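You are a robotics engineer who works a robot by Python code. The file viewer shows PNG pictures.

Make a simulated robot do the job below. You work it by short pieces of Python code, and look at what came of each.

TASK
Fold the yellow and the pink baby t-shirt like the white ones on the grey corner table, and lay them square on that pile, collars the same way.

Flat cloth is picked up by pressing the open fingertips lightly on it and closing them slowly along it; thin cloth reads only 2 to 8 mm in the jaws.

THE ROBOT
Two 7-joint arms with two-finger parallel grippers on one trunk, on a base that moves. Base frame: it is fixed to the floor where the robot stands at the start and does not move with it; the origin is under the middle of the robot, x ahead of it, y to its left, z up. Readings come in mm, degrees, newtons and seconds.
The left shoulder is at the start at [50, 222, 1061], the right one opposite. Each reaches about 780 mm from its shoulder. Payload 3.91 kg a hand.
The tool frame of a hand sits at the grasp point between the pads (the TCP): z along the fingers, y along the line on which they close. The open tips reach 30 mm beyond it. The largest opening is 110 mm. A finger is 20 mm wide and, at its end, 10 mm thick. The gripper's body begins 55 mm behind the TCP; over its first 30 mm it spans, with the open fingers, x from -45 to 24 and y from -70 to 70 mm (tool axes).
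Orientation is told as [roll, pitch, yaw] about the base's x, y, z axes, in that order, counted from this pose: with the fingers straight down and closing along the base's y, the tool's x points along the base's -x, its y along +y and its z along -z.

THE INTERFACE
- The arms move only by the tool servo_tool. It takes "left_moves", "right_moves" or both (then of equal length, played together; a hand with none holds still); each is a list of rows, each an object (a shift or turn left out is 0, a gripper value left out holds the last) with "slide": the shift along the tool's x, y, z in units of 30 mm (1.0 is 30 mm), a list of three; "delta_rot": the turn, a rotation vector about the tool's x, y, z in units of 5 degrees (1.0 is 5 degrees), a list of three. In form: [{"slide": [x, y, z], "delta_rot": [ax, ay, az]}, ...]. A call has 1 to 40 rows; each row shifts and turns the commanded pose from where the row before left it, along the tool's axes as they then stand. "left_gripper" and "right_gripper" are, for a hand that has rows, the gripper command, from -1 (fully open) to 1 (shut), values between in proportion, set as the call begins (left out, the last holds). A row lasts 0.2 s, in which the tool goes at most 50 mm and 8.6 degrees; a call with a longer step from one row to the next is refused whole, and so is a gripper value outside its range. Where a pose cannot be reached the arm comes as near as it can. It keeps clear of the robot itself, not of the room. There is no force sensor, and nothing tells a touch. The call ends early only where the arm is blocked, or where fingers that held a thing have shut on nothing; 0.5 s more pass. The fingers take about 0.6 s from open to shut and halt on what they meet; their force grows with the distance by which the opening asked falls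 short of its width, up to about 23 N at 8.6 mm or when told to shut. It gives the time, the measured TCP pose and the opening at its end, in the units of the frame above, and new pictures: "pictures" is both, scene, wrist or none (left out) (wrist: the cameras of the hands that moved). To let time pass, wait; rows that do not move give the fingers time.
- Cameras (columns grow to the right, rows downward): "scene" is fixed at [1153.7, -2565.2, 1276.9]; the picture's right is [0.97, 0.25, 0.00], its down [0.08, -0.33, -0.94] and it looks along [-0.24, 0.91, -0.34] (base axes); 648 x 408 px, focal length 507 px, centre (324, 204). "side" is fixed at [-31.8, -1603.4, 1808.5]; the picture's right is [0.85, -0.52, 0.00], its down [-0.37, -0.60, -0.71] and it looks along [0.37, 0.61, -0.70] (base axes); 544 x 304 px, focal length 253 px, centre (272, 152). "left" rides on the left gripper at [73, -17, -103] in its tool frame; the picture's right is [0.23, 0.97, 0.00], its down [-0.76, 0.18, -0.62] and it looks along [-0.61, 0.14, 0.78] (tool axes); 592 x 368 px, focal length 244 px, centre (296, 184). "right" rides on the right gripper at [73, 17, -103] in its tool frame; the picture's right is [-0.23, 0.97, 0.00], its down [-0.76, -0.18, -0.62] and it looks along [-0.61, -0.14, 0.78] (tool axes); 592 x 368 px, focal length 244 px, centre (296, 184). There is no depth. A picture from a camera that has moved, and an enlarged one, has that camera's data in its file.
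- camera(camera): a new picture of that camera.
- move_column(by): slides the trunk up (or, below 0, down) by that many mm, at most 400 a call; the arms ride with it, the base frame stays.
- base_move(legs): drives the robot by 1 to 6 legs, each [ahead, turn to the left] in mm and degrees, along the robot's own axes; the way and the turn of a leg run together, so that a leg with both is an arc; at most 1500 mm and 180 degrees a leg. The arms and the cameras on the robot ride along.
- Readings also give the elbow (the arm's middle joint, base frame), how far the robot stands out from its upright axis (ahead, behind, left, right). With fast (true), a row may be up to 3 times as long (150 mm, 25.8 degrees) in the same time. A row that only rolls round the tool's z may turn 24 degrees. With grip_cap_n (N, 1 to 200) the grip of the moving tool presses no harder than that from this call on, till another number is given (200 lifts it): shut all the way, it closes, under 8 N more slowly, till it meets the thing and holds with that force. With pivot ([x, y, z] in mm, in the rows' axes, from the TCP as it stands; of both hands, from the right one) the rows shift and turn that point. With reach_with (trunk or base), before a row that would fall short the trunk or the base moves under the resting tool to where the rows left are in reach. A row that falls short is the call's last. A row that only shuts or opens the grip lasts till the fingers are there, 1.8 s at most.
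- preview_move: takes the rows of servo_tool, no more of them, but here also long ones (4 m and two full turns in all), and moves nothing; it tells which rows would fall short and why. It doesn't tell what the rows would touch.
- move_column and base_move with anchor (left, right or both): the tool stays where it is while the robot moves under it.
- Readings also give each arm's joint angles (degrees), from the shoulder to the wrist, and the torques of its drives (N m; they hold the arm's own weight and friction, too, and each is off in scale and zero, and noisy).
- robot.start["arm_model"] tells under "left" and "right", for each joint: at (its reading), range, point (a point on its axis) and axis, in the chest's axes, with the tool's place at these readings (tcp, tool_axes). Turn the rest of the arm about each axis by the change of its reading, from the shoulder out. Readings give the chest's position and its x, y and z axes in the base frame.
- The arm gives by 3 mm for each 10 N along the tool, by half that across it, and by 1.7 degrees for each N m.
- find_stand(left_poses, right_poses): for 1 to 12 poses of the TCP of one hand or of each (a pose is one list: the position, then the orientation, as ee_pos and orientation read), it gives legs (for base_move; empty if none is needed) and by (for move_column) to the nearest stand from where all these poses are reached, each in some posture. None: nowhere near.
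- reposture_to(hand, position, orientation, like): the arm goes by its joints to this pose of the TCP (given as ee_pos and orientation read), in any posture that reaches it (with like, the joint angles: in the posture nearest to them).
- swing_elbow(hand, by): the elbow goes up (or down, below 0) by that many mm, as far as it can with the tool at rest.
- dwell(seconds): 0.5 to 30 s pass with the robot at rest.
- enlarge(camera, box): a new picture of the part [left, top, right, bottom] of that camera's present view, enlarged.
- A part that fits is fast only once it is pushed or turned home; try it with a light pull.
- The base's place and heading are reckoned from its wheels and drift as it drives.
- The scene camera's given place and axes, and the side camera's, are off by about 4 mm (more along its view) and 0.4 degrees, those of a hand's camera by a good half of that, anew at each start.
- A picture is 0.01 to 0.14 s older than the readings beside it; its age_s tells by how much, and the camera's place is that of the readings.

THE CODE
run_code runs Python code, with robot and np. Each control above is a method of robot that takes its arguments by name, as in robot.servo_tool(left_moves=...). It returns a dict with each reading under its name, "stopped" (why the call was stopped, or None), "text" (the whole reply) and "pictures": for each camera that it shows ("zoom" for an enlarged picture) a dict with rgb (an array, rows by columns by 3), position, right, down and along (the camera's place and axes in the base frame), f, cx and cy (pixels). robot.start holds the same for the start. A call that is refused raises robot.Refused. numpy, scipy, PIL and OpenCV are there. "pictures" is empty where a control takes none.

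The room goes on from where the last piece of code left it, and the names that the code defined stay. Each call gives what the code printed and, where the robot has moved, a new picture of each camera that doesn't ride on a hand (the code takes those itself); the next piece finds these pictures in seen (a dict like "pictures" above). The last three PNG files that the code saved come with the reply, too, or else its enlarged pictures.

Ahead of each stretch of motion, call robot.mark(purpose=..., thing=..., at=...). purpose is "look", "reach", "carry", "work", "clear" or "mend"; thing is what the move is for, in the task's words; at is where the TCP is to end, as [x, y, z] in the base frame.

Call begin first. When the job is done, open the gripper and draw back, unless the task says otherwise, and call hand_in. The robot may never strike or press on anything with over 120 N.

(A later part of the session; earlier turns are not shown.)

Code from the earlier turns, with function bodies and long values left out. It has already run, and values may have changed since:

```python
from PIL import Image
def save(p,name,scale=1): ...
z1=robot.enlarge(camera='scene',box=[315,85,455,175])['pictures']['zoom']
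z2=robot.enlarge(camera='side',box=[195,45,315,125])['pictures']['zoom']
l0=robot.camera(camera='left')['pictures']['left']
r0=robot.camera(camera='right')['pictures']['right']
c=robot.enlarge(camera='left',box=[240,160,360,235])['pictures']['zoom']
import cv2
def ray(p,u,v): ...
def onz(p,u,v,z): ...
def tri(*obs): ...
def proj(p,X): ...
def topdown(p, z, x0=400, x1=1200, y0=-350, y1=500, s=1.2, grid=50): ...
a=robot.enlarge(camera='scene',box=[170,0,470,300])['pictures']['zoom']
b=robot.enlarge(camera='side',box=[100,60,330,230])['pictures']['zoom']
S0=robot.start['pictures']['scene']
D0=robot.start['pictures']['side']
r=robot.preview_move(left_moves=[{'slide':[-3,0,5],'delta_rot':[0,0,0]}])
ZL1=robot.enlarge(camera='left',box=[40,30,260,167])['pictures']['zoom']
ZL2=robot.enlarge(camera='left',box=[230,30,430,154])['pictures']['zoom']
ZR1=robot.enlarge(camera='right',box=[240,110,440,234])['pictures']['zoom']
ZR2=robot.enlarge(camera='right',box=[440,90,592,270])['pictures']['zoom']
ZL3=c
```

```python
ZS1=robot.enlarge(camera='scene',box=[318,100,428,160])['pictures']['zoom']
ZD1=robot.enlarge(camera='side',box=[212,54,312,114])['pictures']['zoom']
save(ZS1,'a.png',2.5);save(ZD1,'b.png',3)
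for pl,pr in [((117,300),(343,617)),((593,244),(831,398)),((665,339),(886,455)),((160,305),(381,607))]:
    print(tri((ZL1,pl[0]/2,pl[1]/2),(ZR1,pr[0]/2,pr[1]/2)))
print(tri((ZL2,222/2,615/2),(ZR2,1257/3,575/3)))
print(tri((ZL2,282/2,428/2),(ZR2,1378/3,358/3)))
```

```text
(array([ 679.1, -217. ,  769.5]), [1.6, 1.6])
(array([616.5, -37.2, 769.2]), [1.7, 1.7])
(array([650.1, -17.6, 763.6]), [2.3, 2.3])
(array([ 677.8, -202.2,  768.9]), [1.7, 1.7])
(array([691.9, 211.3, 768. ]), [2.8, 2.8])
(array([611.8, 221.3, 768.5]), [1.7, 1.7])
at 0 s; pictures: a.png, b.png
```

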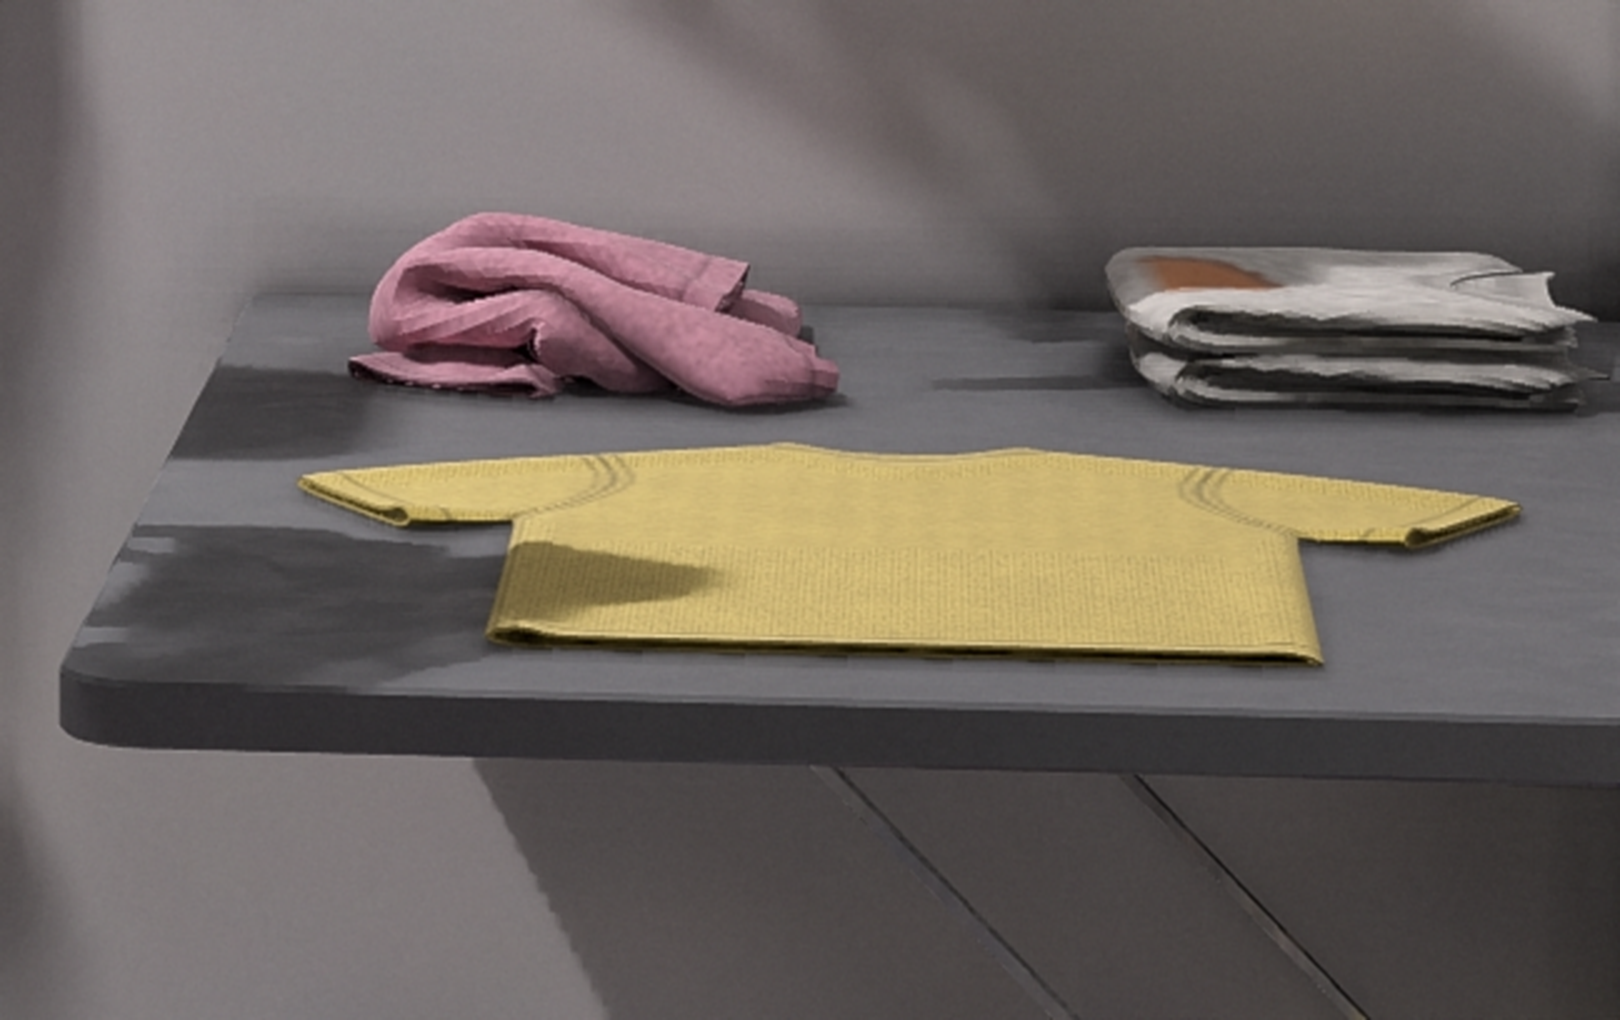

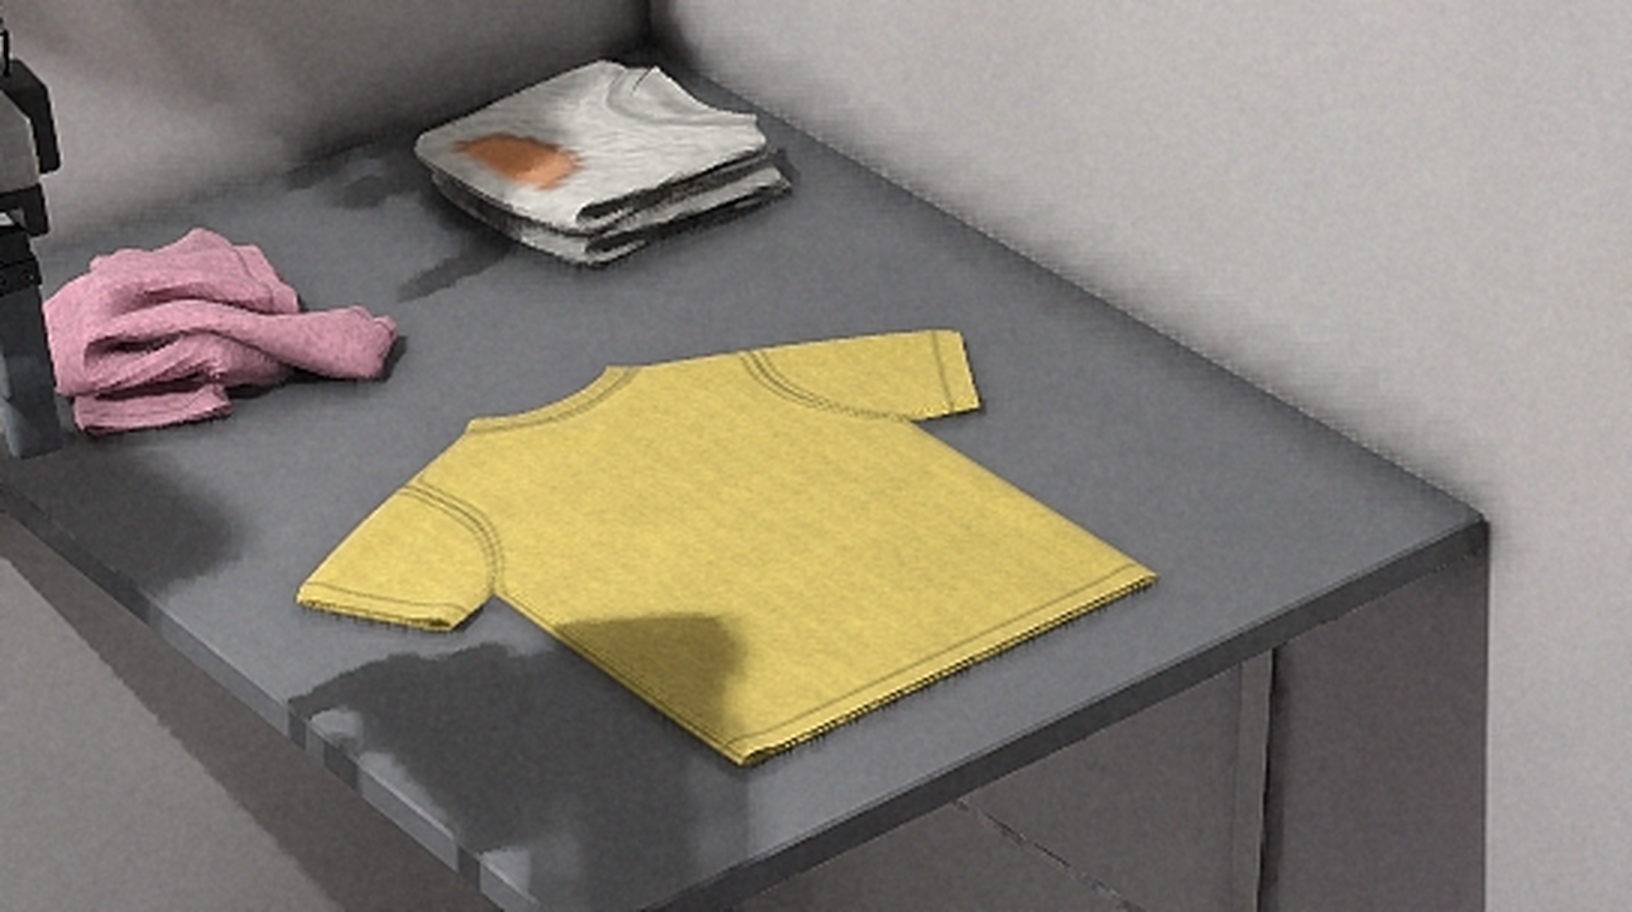

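```python
from scipy.optimize import least_squares
from scipy.spatial.transform import Rotation as Rot
obs={
'hemN':[('S',ZS1,486,632,2.5),('D',ZD1,742,762,3),('L',ZL1,117,300,2),('R',ZR1,343,617,2)],
'hemF':[('S',ZS1,1323,660,2.5),('D',ZD1,1157,577,3)],
'slNt':[('S',ZS1,298,483,2.5),('D',ZD1,297,600,3),('L',ZL1,767,125,2)],
'slNb':[('S',ZS1,408,517,2.5),('D',ZD1,452,627,3),('L',ZL1,593,244,2),('R',ZR1,831,398,2)],
'slFt':[('S',ZS1,1520,508,2.5),('D',ZD1,961,332,3)],
'slFb':[('S',ZS1,1408,540,2.5),('D',ZD1,979,408,3)],
'uaN':[('S',ZS1,514,520,2.5),('D',ZD1,496,595,3),('L',ZL1,665,339,2),('R',ZR1,886,455,2)],
'uaF':[('S',ZS1,1298,538,2.5),('D',ZD1,912,420,3)],
'nkN':[('S',ZS1,783,443,2.5),('D',ZD1,470,421,3),('L',ZL1,1067,574,2)],
'nkF':[('S',ZS1,1025,448,2.5),('D',ZD1,609,367,3),('L',l0,480,337,2)],
'tNL':[('S',ZS1,255,295,2.5),('L',ZL2,1012,80,2)],
'tFR':[('S',z1,604,270,1),('D',ZD1,1484,517,3)],
'wnR':[('S',ZS1,1595,317,2.5),('D',ZD1,757,115,3)],
'wnL':[('S',ZS1,1553,272,2.5),('D',ZD1,657,68,3)],
'pkA':[('L',ZL2,282,428,2),('R',ZR2,1378,358,3)],
'pkB':[('L',ZL2,375,212,2),('S',ZS1,349,360,2.5),('D',ZD1,76,425,3)],
}
cams='SDLR';sig={'S':(4,.4),'D':(4,.4),'L':(2.3,.23),'R':(2.3,.23)}
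def corr(p,c):
    # c: 3 shifts + 3 turns (deg), in the camera's own axes
    A=np.stack([p['right'],p['down'],p['along']],1)
    A2=A@Rot.from_rotvec(np.radians(c[3:])).as_matrix()
    q=dict(p);q['position']=p['position']+A@c[:3];q['right'],q['down'],q['along']=A2.T
    return q
names=list(obs)
X0=np.array([tri(*[(o[1],o[2]/o[4],o[3]/o[4]) for o in obs[n]])[0] for n in names])
flat=['hemN','hemF','slNt','slNb','slFt','slFb','uaN','uaF','nkN','nkF']
def res(x):
    C=x[:24].reshape(4,6);X=x[25:].reshape(-1,3);r=[]
    for i,k in enumerate(cams):
        r+=list(C[i,:3]/sig[k][0])+list(C[i,3:]/sig[k][1])
    for n,Xi in zip(names,X):
        for k,p,u,v,s in obs[n]:
            q=corr(p,C[cams.index(k)]);d=np.linalg.norm(Xi-q['position'])
            r+=list((proj(q,Xi)-np.array([u,v])/s)*d/p['f']/1.3)
        if n in flat: r.append((Xi[2]-x[24]-5)/2)
        if n[0]=='t': r.append((Xi[2]-x[24])/1.5)
    return np.array(r)
sol=least_squares(res,np.r_[np.zeros(24),758,X0.ravel()],loss='soft_l1')
CC=dict(zip(cams,sol.x[:24].reshape(4,6)));print({k:v.round(2) for k,v in CC.items()},'table',sol.x[24],sol.cost)
PT=dict(zip(names,sol.x[25:].reshape(-1,3)))
for n in names: print(n,PT[n].round(1))
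print(np.sqrt(np.diag(np.linalg.inv(sol.jac.T@sol.jac)))[24])
ZT=sol.x[24]
Image.fromarray(topdown(corr(ZD1,CC['D']),ZT+42,750,1100,200,520,2.5,25)).save('a.png')
Image.fromarray(topdown(corr(ZL3,CC['L']),ZT+38,750,1100,200,520,2.5,25)).save('b.png')
```

```text
{'S': array([ 0.48,  0.35, -0.95,  0.29,  0.02, -0.11]), 'D': array([-1.29, -0.57,  1.71, -0.08, -0.06, -0.06]), 'L': array([-0.34,  1.02,  0.19, -0.07, -0.04, -0.05]), 'R': array([-0.47, -0.96, -0.46,  0.07, -0.03, -0.04])} table 760.226985744306 9.292258329146051
hemN [ 681.8 -219.2  766.7]
hemF [ 947.1 -178.5  764.1]
slNt [562.3  26.8 764.6]
slNb [617.7 -38.1 766.6]
slFt [990.8  87.4 765.7]
slFb [957.4  12.7 765.8]
uaN [650.8 -18.1 763.3]
uaF [919.6  20.5 764.6]
nkN [717.5 146.  764. ]
nkF [807.1 157.6 764.9]
tNL [451.4 428.1 760.8]
tFR [1128.2 -213.5  760.6]
wnR [998.6 331.9 792.8]
wnL [976.5 415.  795.2]
pkA [612.8 221.6 766.7]
pkB [533.  238.7 770.6]
3.3674492542973047
at 0 s; pictures: a.png, b.png
```

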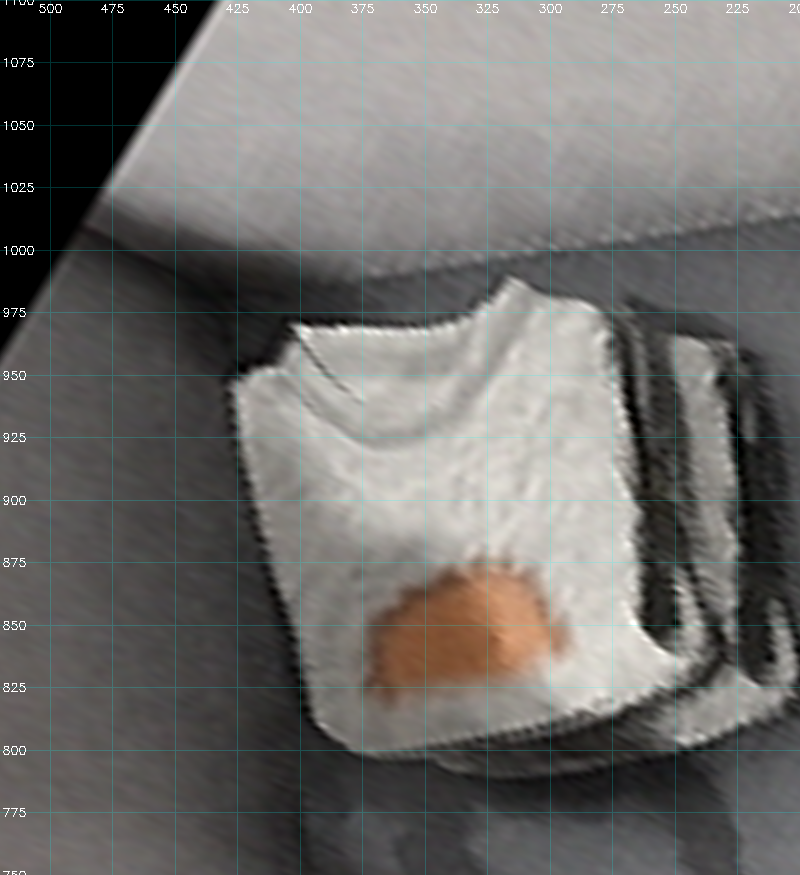

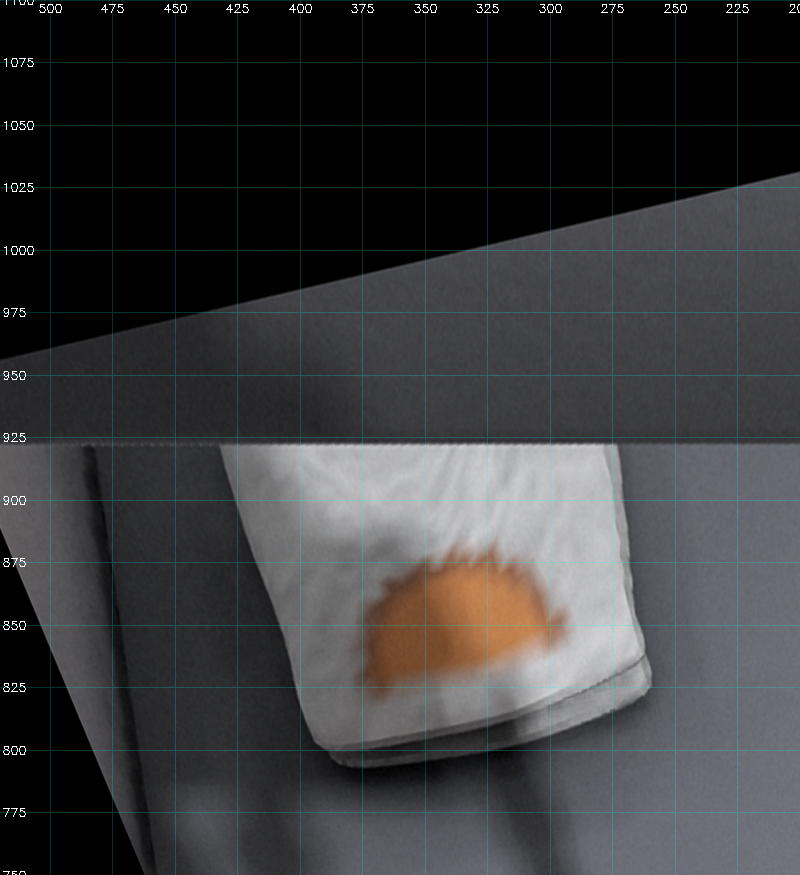

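```python
ZD2=robot.enlarge(camera='side',box=[100,60,330,230])['pictures']['zoom']
ZS2=robot.enlarge(camera='scene',box=[170,0,470,300])['pictures']['zoom']
D2=corr(ZD2,CC['D']);S2=corr(ZS2,CC['S'])
print('stool corner',tri((D2,888/3,695/3),(r0,487/2,27/2)))
print('tray centre',tri((D2,1130/3,655/3),(r0,480/2,218/2)))
print('tray rim',onz(r0,617/2,240/2,200).round(),onz(r0,560/2,115/2,200).round())
print('right wheel hub',tri((D2,625/3,747/3),(S2,470/2.5,838/2.5)))
print('right knee',tri((D2,705/3,527/3),(S2,590/2.5,657/2.5)))
print('right hip',tri((D2,447/3,445/3),(S2,425/2.5,467/2.5)))
print('plate front',[ (onz(S2,u/2.5,v/2.5,z)).round() for u,v,z in [(547,395,760),(490,415,760),(398,405,760)]],[onz(D2,u/3,v/3,760).round() for u,v in [(492,340),(455,262),(360,385),(318,285)]])
def ony(p,u,v,y):
    o,d=ray(p,u,v); return o+d*(y-o[1])/d[1]
print('puck',ony(S2,572/2.5,330/2.5,0).round(),'chest front',ony(S2,612/2.5,240/2.5,0).round(), 'head',ony(S2,660/2.5,45/2.5,0).round())

R0=np.diag([-1.,1,-1])
def o2R(o): return Rot.from_euler('xyz',o,degrees=True).as_matrix()@R0
def R2o(R): return Rot.from_matrix(R@R0.T).as_euler('xyz',degrees=True)
AM=robot.start['arm_model']
def fk(hand,q):
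    m=AM[hand];R=np.eye(3);t=np.zeros(3);pts=[]
    for i in range(7):
        p=np.array(m['point'][i]);a=np.array(m['axis'][i]);a=a/np.linalg.norm(a)
        pts.append(R@p+t)
        Ri=Rot.from_rotvec(a*np.radians(q[i]-m['at'][i])).as_matrix()
        t=t+R@(p-Ri@p);R=R@Ri
    return R@np.array(m['tcp'])+t,R@np.array(m['tool_axes']).T,np.array(pts)
ST=dict(robot.start)
def upd(r):
    global ST
    for k,v in r.items():
        if k not in('pictures',): ST[k]=v
    return r
def chest(): return np.array(ST['chest position']),np.array(ST['chest axes']).T
def pose(h): return np.array(ST[h+'_ee_pos'],float),o2R(ST[h+'_orientation'])
def show():
    for k in ['stopped','clock','left_ee_pos','left_orientation','left_width','left_joint angles','left_elbow','right_ee_pos','right_orientation','right_width','right_joint angles','right_elbow','robot x, y, heading','chest position']:
        print(k,ST.get(k))
print(fk('left',AM['left']['at'])[:2],pose('left'))
```

```text
stool corner (array([ 322. , -325. ,  117.1]), [0.7, 0.7])
tray centre (array([ 656.7, -462.6,  128.2]), [19.6, 19.6])
tray rim [ 721. -178.  200.] [ 469. -230.  200.]
right wheel hub (array([ -52.5, -205.1,  112. ]), [0.0, 0.0])
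right knee (array([ 156.4, -159.8,  429.3]), [2.8, 2.8])
right hip (array([ -98.6, -173. ,  719.9]), [1.1, 1.1])
plate front [array([-81., 263., 760.]), array([-94.,  56., 760.]), array([-286.,  103.,  760.])] [array([ -6., -53., 760.]), array([ -8., 144., 760.]), array([-161.,  -60.,  760.]), array([-172.,  183.,  760.])]
puck [ 82.   0. 912.] chest front [ 155.    0. 1052.] head [ 242.    0. 1332.]
(array([489. , 234.6, 121.3]), array([[-1.0e+00,  0.0e+00,  1.3e-03],
       [ 0.0e+00,  1.0e+00,  6.0e-04],
       [-1.3e-03,  6.0e-04, -1.0e+00]])) (array([ 489. ,  234.6, 1182.8]), array([[-0.99999848,  0.        ,  0.00174533],
       [ 0.        ,  1.        ,  0.        ],
       [-0.00174533,  0.        , -0.99999848]]))
at 0 s; pictures: 019_zoom.png, 020_zoom.png
```

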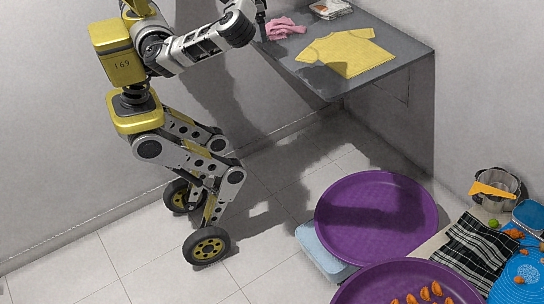

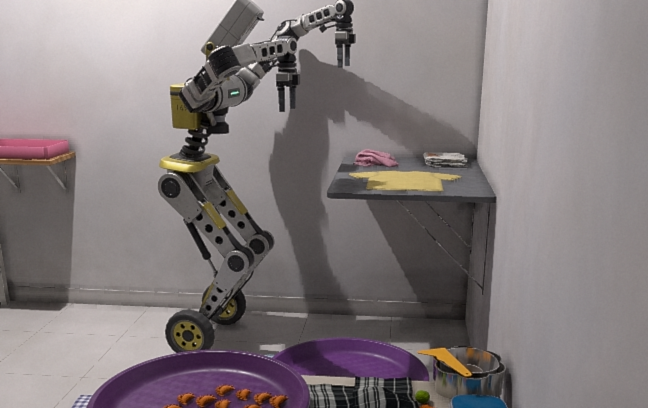

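```python
rimR=np.array([(341,200),(360,135),(410,100),(470,89),(530,102),(585,148),(613,205),(614,260),(500,349),(440,338),(370,280)])/2
rimD=np.array([(942,655),(975,580),(1040,530),(1130,510),(1220,527),(1290,580),(1314,650),(1075,800),(990,755)])/3
def rr(x):
    r=[np.linalg.norm(onz(r0,u,v,x[2])[:2]-x[:2])-x[3] for u,v in rimR]
    r+=[np.linalg.norm(onz(D2,u,v,x[2])[:2]-x[:2])-x[3] for u,v in rimD]
    return r
s=least_squares(rr,[660,-430,170,250]);print(s.x.round(),np.round(s.fun))
for bx in (300,380,420,450):
    print(bx,np.hypot(s.x[0]-(bx+60),s.x[1]+210)-s.x[3])

def frame(z,y):
    z=np.array(z,float);z/=np.linalg.norm(z);y=np.array(y,float);y-=z*(y@z);y/=np.linalg.norm(y)
    return np.stack([np.cross(y,z),y,z],1)
def ik_all(hand,p,R,ch,n=40,seed=0):
    rng=np.random.default_rng(seed);m=AM[hand];lo,hi=np.array(m['range']).T;out=[]
    pl=ch[1].T@(np.array(p)-ch[0]);Rl=ch[1].T@R
    for i in range(n):
        q0=np.clip(np.array(ST[hand+'_joint angles'])+rng.normal(0,40,7),lo+1,hi-1)
        def f(q):
            P,Q,_=fk(hand,q);return np.r_[P-pl,200*Rot.from_matrix(Q@Rl.T).as_rotvec(),0.001*(q-q0)]
        s=least_squares(f,q0,bounds=(lo,hi),max_nfev=60)
        if np.linalg.norm(s.fun[:6])<1: out.append((s.x,ch[1]@fk(hand,s.x)[2][3]+ch[0]))
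    return out
def ik_track(hand,poses,ch=None,q=None):
    # least-change tracking of a list of poses
    ch=ch or chest();m=AM[hand];lo,hi=np.array(m['range']).T
    q=np.array(ST[hand+'_joint angles'] if q is None else q,float);out=[]
    for p,R in poses:
        pl=ch[1].T@(np.array(p)-ch[0]);Rl=ch[1].T@R;q0=np.clip(q,lo+.1,hi-.1)
        def f(q):
            P,Q,_=fk(hand,q);return np.r_[P-pl,200*Rot.from_matrix(Q@Rl.T).as_rotvec(),0.02*(q-q0)]
        s=least_squares(f,q0,bounds=(lo,hi),max_nfev=40);q=s.x
        out.append((q,ch[1]@fk(hand,q)[2][3]+ch[0],np.linalg.norm(s.fun[:6])))
    return out
```

```text
[ 676. -461.  158.  290.] [ 2.  3. -3. -1.  4.  1. -1. -3. -2.  1. -4.  1. -6. -2.  3.  6.  3. -4.
  2. -0.]
300 114.17888496745138
380 55.15042916616977
420 29.08070880594397
450 11.53772531733972
at 0 s; pictures: none, as the robot has not moved
```

```python
robot.mark(purpose='reach',thing='yellow t-shirt',at=[578,21,790])
r=upd(robot.base_move(legs=[[300,0]]));show()
L1=robot.camera(camera='left')['pictures']['left'];R1=robot.camera(camera='right')['pictures']['right']
save(L1,'a.png',2);save(R1,'b.png',2)
```

```text
stopped None
clock 1.9
left_ee_pos [787.5, 234.5, 1181.8]
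left_orientation [0.0, 0.1, 0.0]
left_width 109.9
left_joint angles [142.8, 22.2, -131.5, 54.8, 137.2, -106.4, 21.3]
left_elbow [527.0, 321.0, 1278.0]
right_ee_pos [672.7, -150.0, 1047.3]
right_orientation [0.1, 0.3, -0.1]
right_width 109.9
right_joint angles [123.8, 41.5, -96.5, 108.0, -60.9, 97.5, -112.9]
right_elbow [544.0, -405.0, 1191.0]
robot x, y, heading [295.7, -0.2, -0.1]
chest position [298.3, -0.3, 1061.5]
at 2 s; pictures: scene, side, a.png, b.png
```

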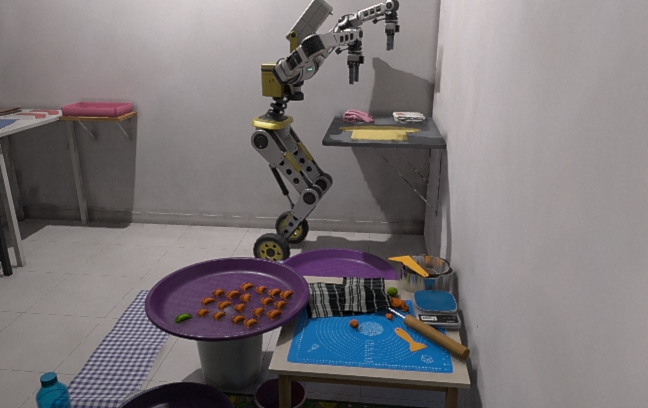

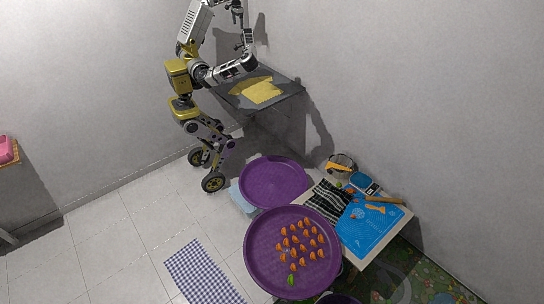

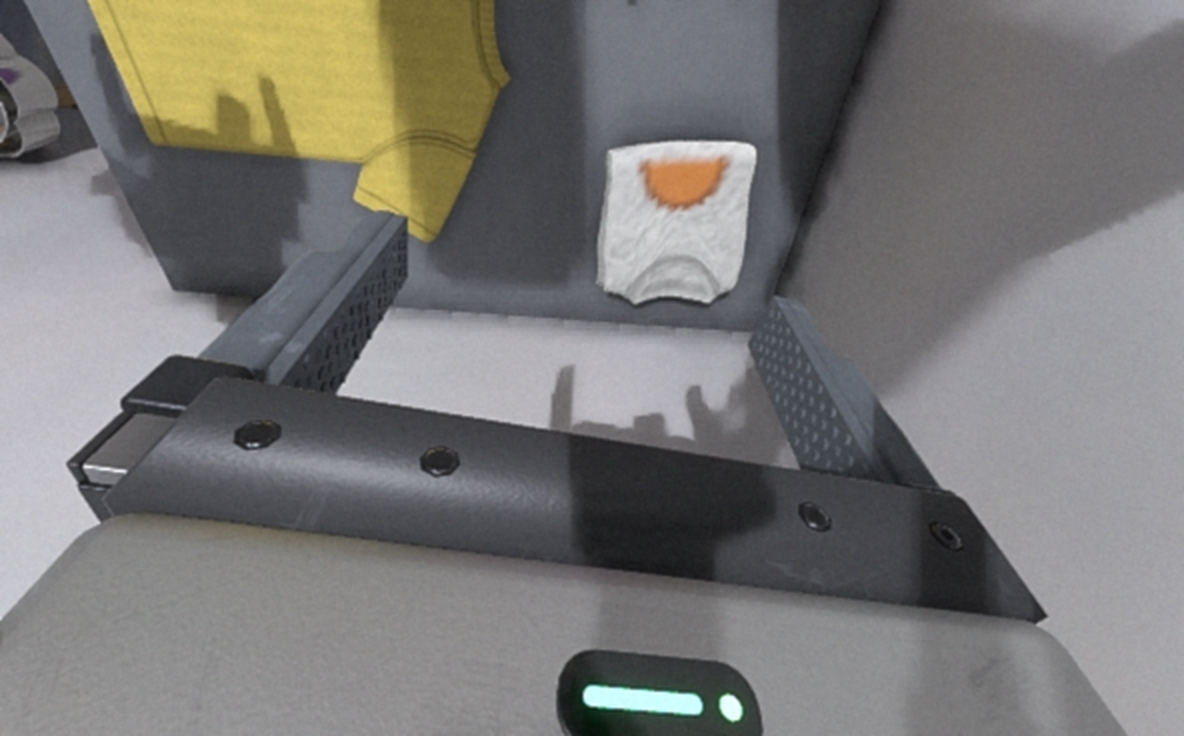

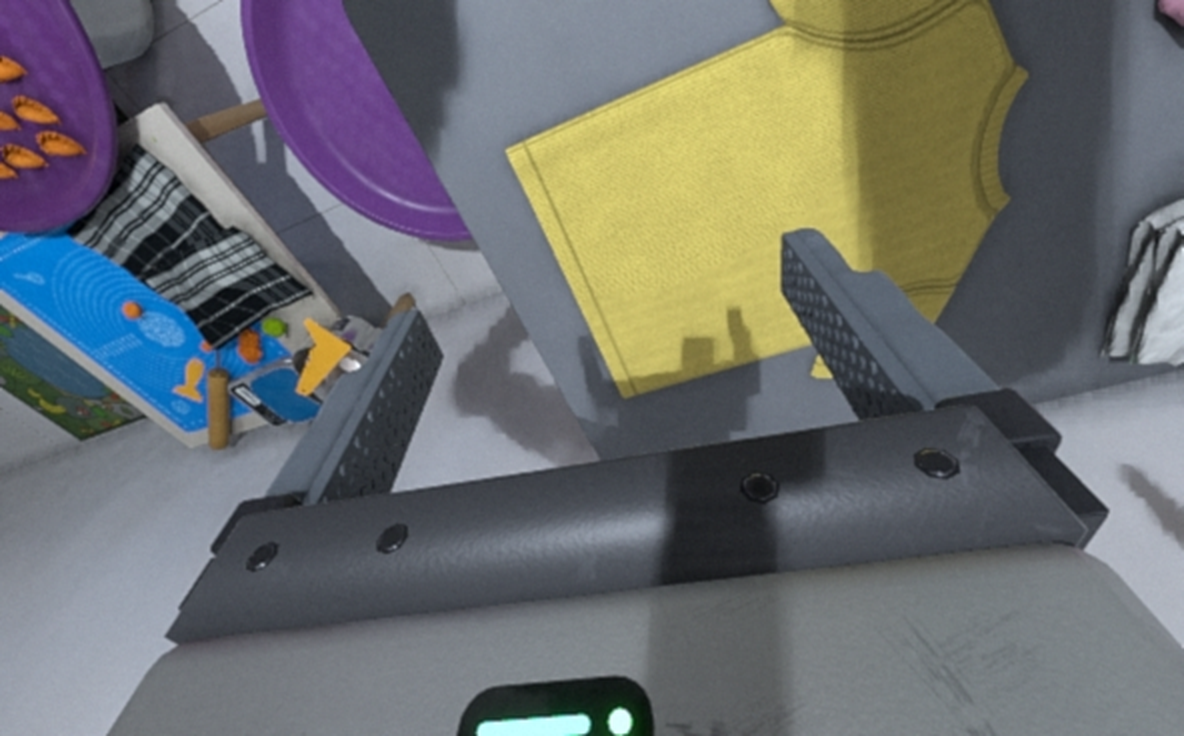

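```python
PW=robot.enlarge(camera='left',box=[270,60,420,165])['pictures']['zoom']
Image.fromarray(topdown(corr(PW,CC['L']),ZT+36,750,1080,200,520,3,25)).save('a.png')
Image.fromarray(topdown(corr(R1,CC['R']),ZT+4,520,1080,-280,300,1.8,50)).save('b.png')
save(PW,'c.png',2)
print('hemN',tri((corr(R1,CC['R']),506/2,150/2),(corr(ZR1,CC['R']),343/2,617/2)),onz(corr(R1,CC['R']),506/2,150/2,765))
print('hemF',tri((corr(R1,CC['R']),624/2,398/2),(corr(L1,CC['L']),153/2,143/2)))
print('nkF',tri((corr(R1,CC['R']),1011/2,201/2),(corr(L1,CC['L']),510/2,79/2)))
```

```text
hemN (array([ 678. , -217.8,  770.4]), [0.2, 0.2]) [ 679.13183678 -218.72399631  765.        ]
hemF (array([ 940.7, -179.6,  766.6]), [0.1, 0.1])
nkF (array([805.4, 158.4, 765.4]), [1.0, 1.0])
at 2 s; pictures: a.png, b.png, c.png
```

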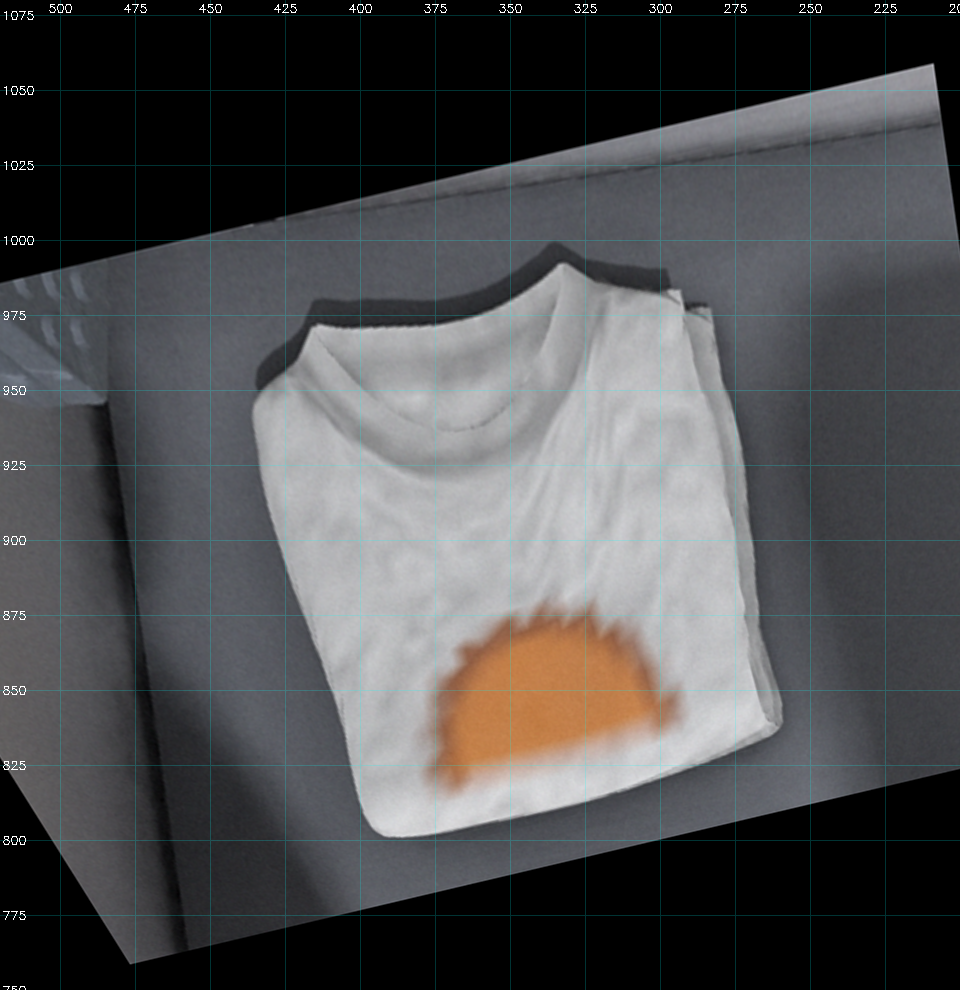

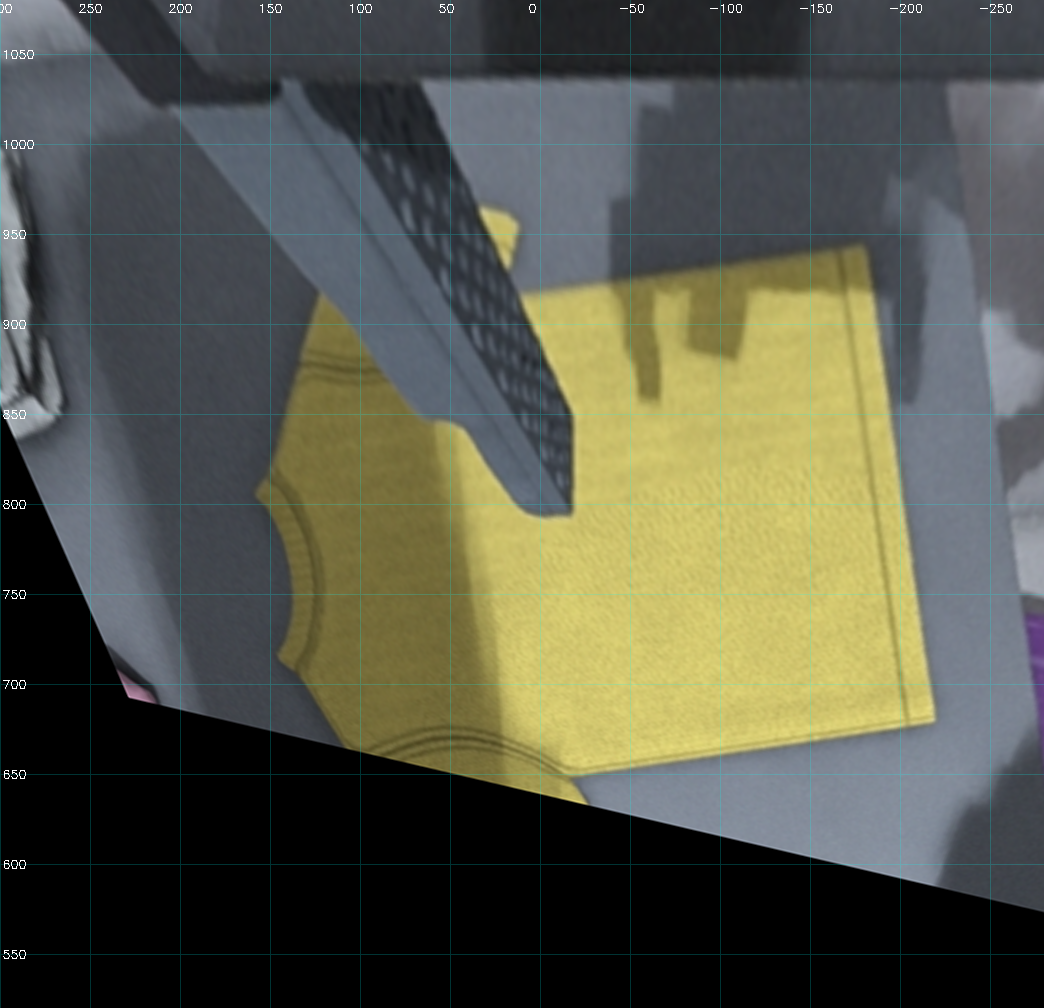

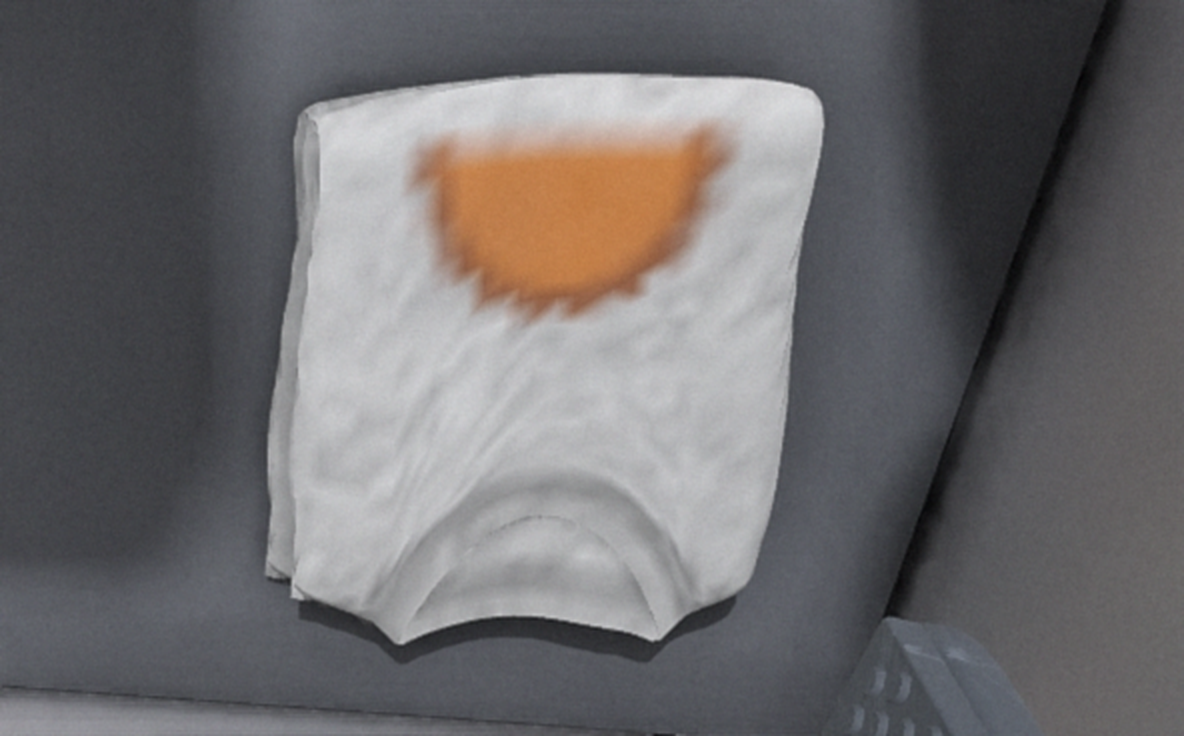

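```python
from scipy.spatial.transform import Slerp,RotationSpline
from scipy.interpolate import CubicSpline
CMD={'left':None,'right':None}
def rows_from(p,R,poses):
    rows=[]
    for p2,R2 in poses:
        rows.append({'slide':[float(v) for v in R.T@(np.array(p2)-p)/30],'delta_rot':[float(v) for v in np.degrees(Rot.from_matrix(R.T@R2).as_rotvec())/5]})
        p,R=np.array(p2,float),R2
    return rows
def spline(start,wps,n,ease=True,ts=None):
    P=np.array([start[0]]+[w[0] for w in wps],float);Rs=Rot.from_matrix([start[1]]+[w[1] for w in wps])
    if ts is None:
        d=np.linalg.norm(np.diff(P,axis=0),axis=1)+np.degrees((Rs[:-1].inv()*Rs[1:]).magnitude())*3+1e-3
        ts=np.r_[0,np.cumsum(d)]/d.sum()
    s=np.arange(1,n+1)/n
    if ease: s=0.5*s+0.5*(3*s*s-2*s**3)
    s=np.clip(s,0,1);ts=np.array(ts,float);ts[-1]=1
    pp=CubicSpline(ts,P,bc_type='natural')(s) if len(P)>2 else P[0]+np.outer(s,P[1]-P[0])
    RR=Slerp(ts,Rs)(s).as_matrix()
    return list(zip(pp,RR))
def maxstep(start,poses):
    rows=rows_from(*start,poses)
    return max(np.linalg.norm(r['slide'])*30 for r in rows),max(np.linalg.norm(r['delta_rot'])*5 for r in rows)
def plan(L=None,R=None,v=42,w=8,nmin=2,ease=True):
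    n=nmin
    while True:
        out={h:spline(pose(h),wps,n,ease) for h,wps in (('left',L),('right',R)) if wps is not None}
        ms=[maxstep(pose(h),ps) for h,ps in out.items()]
        if all(m[0]<=v and m[1]<=w for m in ms) or n>=40: return out
        n+=1
def g(w): return float(np.clip(1-2*w/110,-1,1))
def kw(pl): return {h+'_moves':rows_from(*pose(h),ps) for h,ps in pl.items()}
def check(pl,verbose=True):
    print('rows',len(next(iter(pl.values()))),robot.preview_move(**kw(pl))['text'])
    if verbose:
        for h,ps in pl.items():
            o=ik_track(h,ps);print(h,'end q',o[-1][0].round(),'elbow',o[-1][1].round(),'max elbow y',max(x[1][1] for x in o).round(),'min elbow z',min(x[1][2] for x in o).round(),'err',max(x[2] for x in o).round(1))
def go(pl,wl=None,wr=None,quiet=False,**k):
    a=kw(pl)
    if wl is not None: a['left_gripper']=g(wl)
    if wr is not None: a['right_gripper']=g(wr)
    r=upd(robot.servo_tool(**a,**k))
    if r['stopped']: print('STOPPED',r['stopped'],r['text'])
    if not quiet:
        for h,ps in pl.items():
            p,R=pose(h);print(h,p,ST[h+'_orientation'],'w',ST[h+'_width'],'off',(p-ps[-1][0]).round(1),np.degrees(Rot.from_matrix(R@ps[-1][1].T).as_rotvec()).round(1),'elbow',ST[h+'_elbow'],'q',ST[h+'_joint angles'])
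        print('t',ST['clock'],'chest',ST['chest position'])
    return r
def cam(n,box=None):
    p=robot.camera(camera=n)['pictures'][n] if box is None else robot.enlarge(camera=n,box=box)['pictures']['zoom']
    return corr(p,CC[{'scene':'S','side':'D','left':'L','right':'R'}[n]])
UP=np.array([0,0,1.])
hemC=np.array([810.5,-199.2,0]);nk=np.array([760.5,151.5,0])
A=(nk-hemC)/np.linalg.norm(nk-hemC);B=np.cross(A,UP)
def W(s,t,z): return hemC+A*s+B*t+UP*z
def tiltR(Rb,axis,deg): return Rot.from_rotvec(np.array(axis)/np.linalg.norm(axis)*np.radians(deg)).as_matrix()@Rb
RA=frame(-UP,B)   # fingers down, closing across the shirt, camera on the collar side
print(A,B,R2o(RA),RA[:,0])
pl=plan(L=[(W(252,-201,835),RA)],R=[(W(28,-122,835),RA)])
check(pl)
```

```text
[-0.14114471  0.98998898  0.        ] [ 0.98998898  0.14114471 -0.        ] [  0.           0.         -81.88590908] [-0.14114471  0.98998898  0.        ]
rows 14 every row is in reach
left end q [ 123.    7. -125.  125.  104.  -49.   21.] elbow [ 606.  240. 1211.] max elbow y 366.0 min elbow z 1211.0 err 0.0
right end q [ 108.   47. -119.  117.  -86.   71.  -32.] elbow [ 556. -429. 1118.] max elbow y -407.0 min elbow z 1118.0 err 0.0
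at 2 s; pictures: scene, side
```

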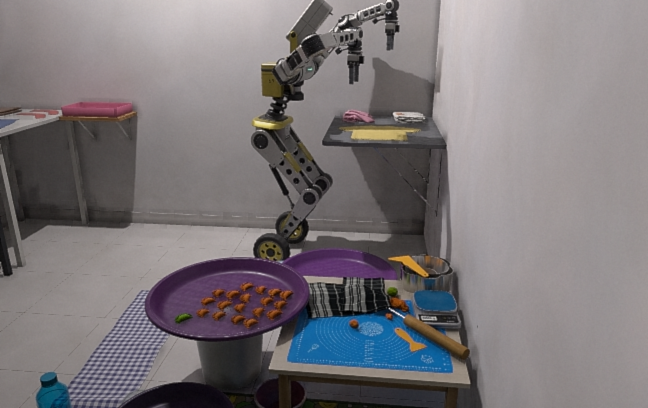

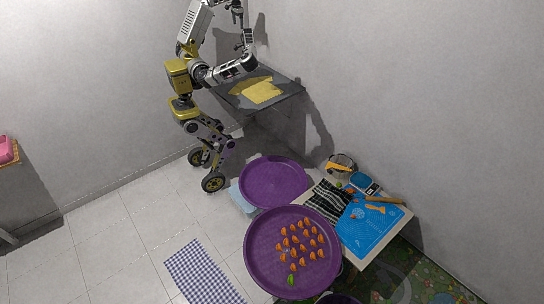

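```python
Rm=tiltR(RA,UP,35)
pl=plan(L=[(np.array([730,100,1080.]),tiltR(RA,UP,55)),(np.array([640,35,930.]),tiltR(RA,UP,15))],R=[(W(40,-122,900),tiltR(RA,UP,15))])
check(pl)
print([x[1].round() for x in ik_track('left',pl['left'])])
```

```text
rows 12 every row is in reach
left end q [ 131.   16. -120.  114.  123.  -62.   12.] elbow [ 575.  287. 1244.] max elbow y 324.0 min elbow z 1244.0 err 0.0
right end q [ 115.   47. -114.  117.  -77.   78.  -48.] elbow [ 549. -426. 1146.] max elbow y -407.0 min elbow z 1146.0 err 0.0
[array([ 526.,  323., 1279.]), array([ 524.,  324., 1280.]), array([ 524.,  322., 1280.]), array([ 527.,  319., 1280.]), array([ 531.,  314., 1278.]), array([ 536.,  310., 1276.]), array([ 543.,  307., 1271.]), array([ 549.,  305., 1265.]), array([ 557.,  301., 1260.]), array([ 564.,  297., 1254.]), array([ 570.,  292., 1248.]), array([ 575.,  287., 1244.])]
at 2 s; pictures: scene, side
```

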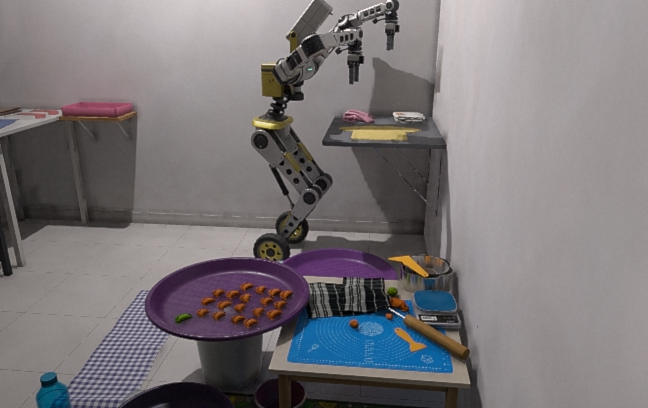

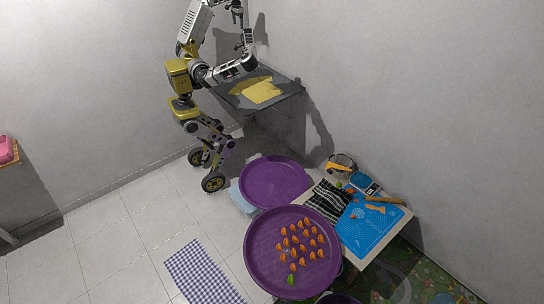

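```python
robot.mark(purpose='reach',thing='yellow t-shirt, near sleeve and near hem corner',at=W(252,-201,790).round().tolist())
go(pl,wl=42,wr=40)
L2=cam('left');R2=cam('right');save(L2,'a.png',2);save(R2,'b.png',2)
print(ST['stands out'])
```

```text
left [638.   34.3 929.9] [0.2, 0.2, -66.8] w 42.1 off [-2.  -0.7 -0.1] [ 0.3 -0.1  0.1] elbow [581.0, 293.0, 1232.0] q [127.8, 17.3, -117.1, 114.3, 119.7, -65.3, 14.7]
right [ 682.9 -177.3  900.5] [-0.1, 0.0, -66.9] w 40.0 off [-1.2 -0.5  0.5] [-0.   0.1 -0. ] elbow [548.0, -426.0, 1146.0] q [114.7, 46.6, -113.7, 116.9, -77.1, 78.1, -47.7]
t 4.7 chest [296.8, -0.3, 1062.2]
[450.0, 290.0, 360.0, 490.0]
at 5 s; pictures: scene, side, a.png, b.png
```

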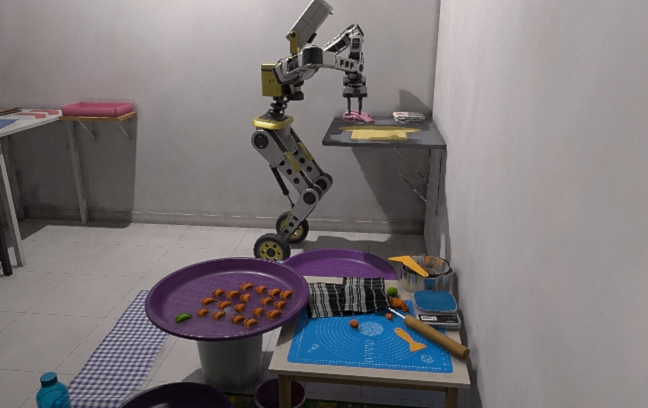

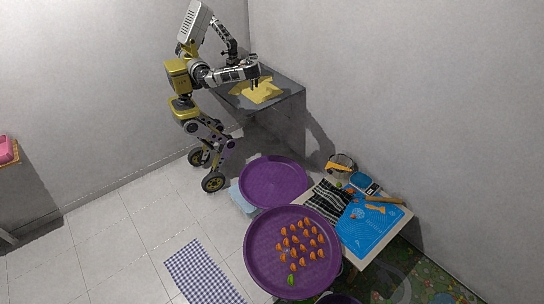

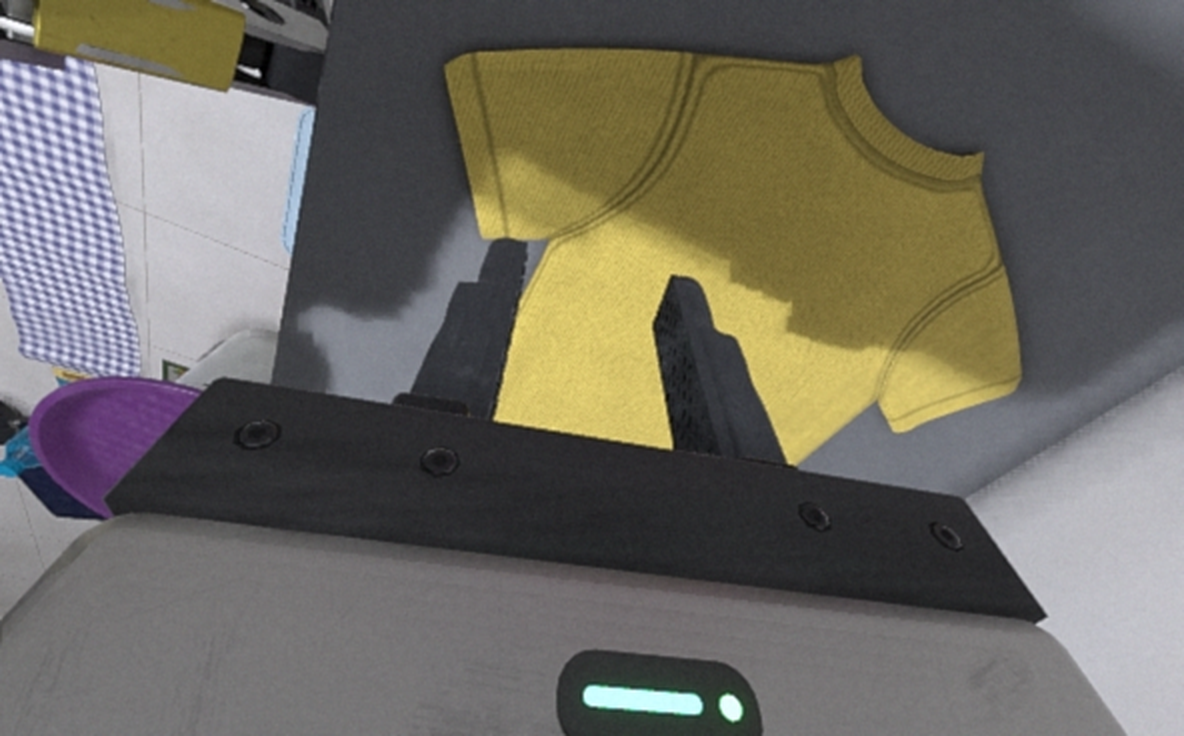

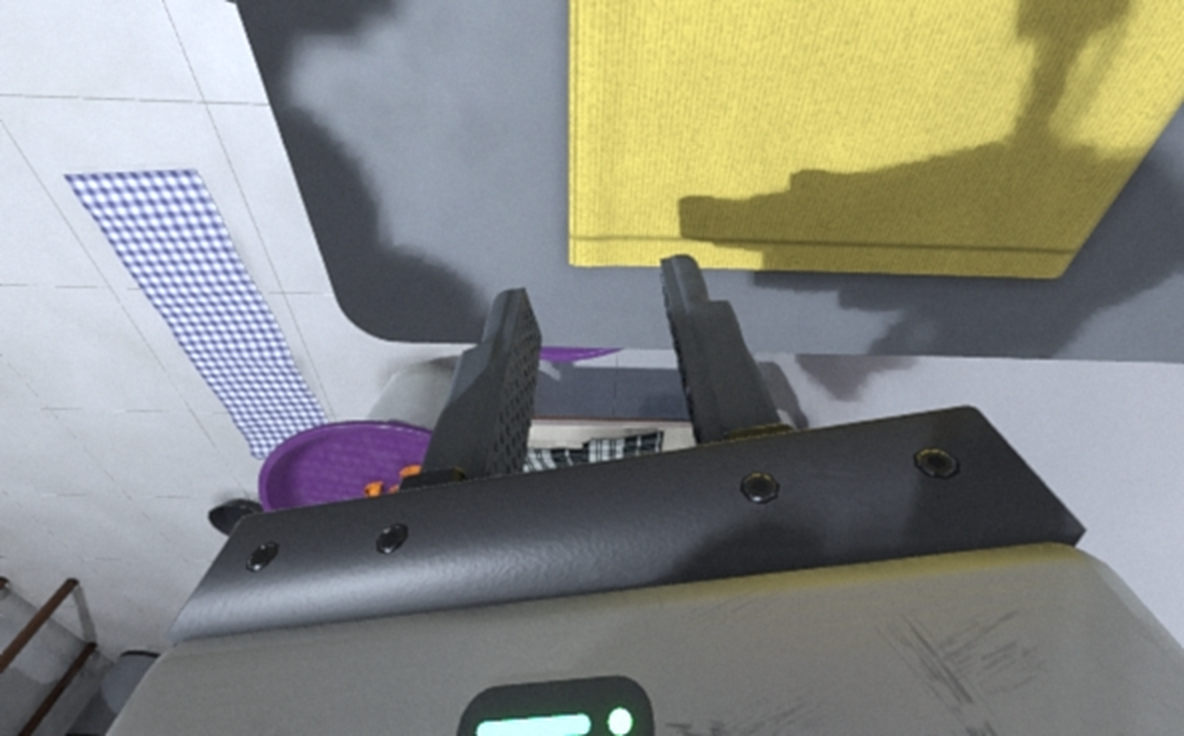

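```python
R1c=corr(R1,CC['R']);L1c=corr(L1,CC['L'])
print('hemN',tri((R1c,506/2,150/2),(R2,570/2,265/2)))
print('hemF',tri((R1c,624/2,398/2),(R2,1060/2,277/2),(L1c,153/2,143/2)))
print('nkF',tri((R1c,1011/2,201/2),(L1c,510/2,79/2),(L2,984/2,151/2)))
print('nkN',tri((R1c,1029/2,74/2),(L2,859/2,55/2)))
print('uaN',tri((R1c,785/2,27/2),(L2,552/2,239/2)))
print('slNt',tri((corr(ZL1,CC['L']),767/2,125/2),(L2,444/2,68/2)),onz(L2,444/2,68/2,764))
print('slFb',tri((L1c,354/2,199/2),(L2,895/2,433/2)))
def st(p): d=np.array(p)-hemC; return np.array([d@A,d@B]).round(1)
for n,p in [('slNt',onz(L2,444/2,68/2,764)),('slNb',onz(L2,482/2,238/2,766)),('uaN',onz(L2,552/2,239/2,764)),('nkN',onz(L2,859/2,55/2,764)),('nkF',onz(L2,984/2,151/2,764)),('slFt',onz(L2,1020/2,388/2,764)),('slFb',onz(L2,895/2,433/2,764)),('hemN',onz(R2,570/2,265/2,765)),('hemF',onz(R2,1060/2,277/2,765))]: print(n,p.round(1),st(p))
```

```text
hemN (array([ 677.4, -216.6,  776.8]), [0.8, 0.8])
hemF (array([ 941.3, -181.2,  765.3]), [1.6, 2.0, 0.5])
nkF (array([805.2, 159. , 763. ]), [2.2, 0.6, 1.9])
nkN (array([713.8, 145.9, 763.4]), [1.0, 1.0])
uaN (array([648.5, -16.4, 761.9]), [1.1, 1.1])
slNt (array([559.9,  28.4, 772.1]), [1.0, 1.0]) [558.49599627  25.42242206 764.        ]
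slFb (array([953.9,  10.5, 765.1]), [0.1, 0.1])
slNt [558.5  25.4 764. ] [ 257.9 -217.8]
slNb [613.6 -38.3 766. ] [ 187.1 -172.2]
uaN [646.9 -15.6 764. ] [ 204.8 -136. ]
nkN [712.4 145.4 764. ] [355.  -48.4]
nkF [802.  158.8 764. ] [355.6  42.1]
slFt [986.9  91.4 764. ] [262.8 215.7]
slFb [955.5  10.  764. ] [186.7 173.1]
hemN [ 678.5 -223.   765. ] [  -4.9 -134.1]
hemF [ 941.4 -183.3  765. ] [ -2.7 131.8]
at 5 s; pictures: none, as the robot has not moved
```

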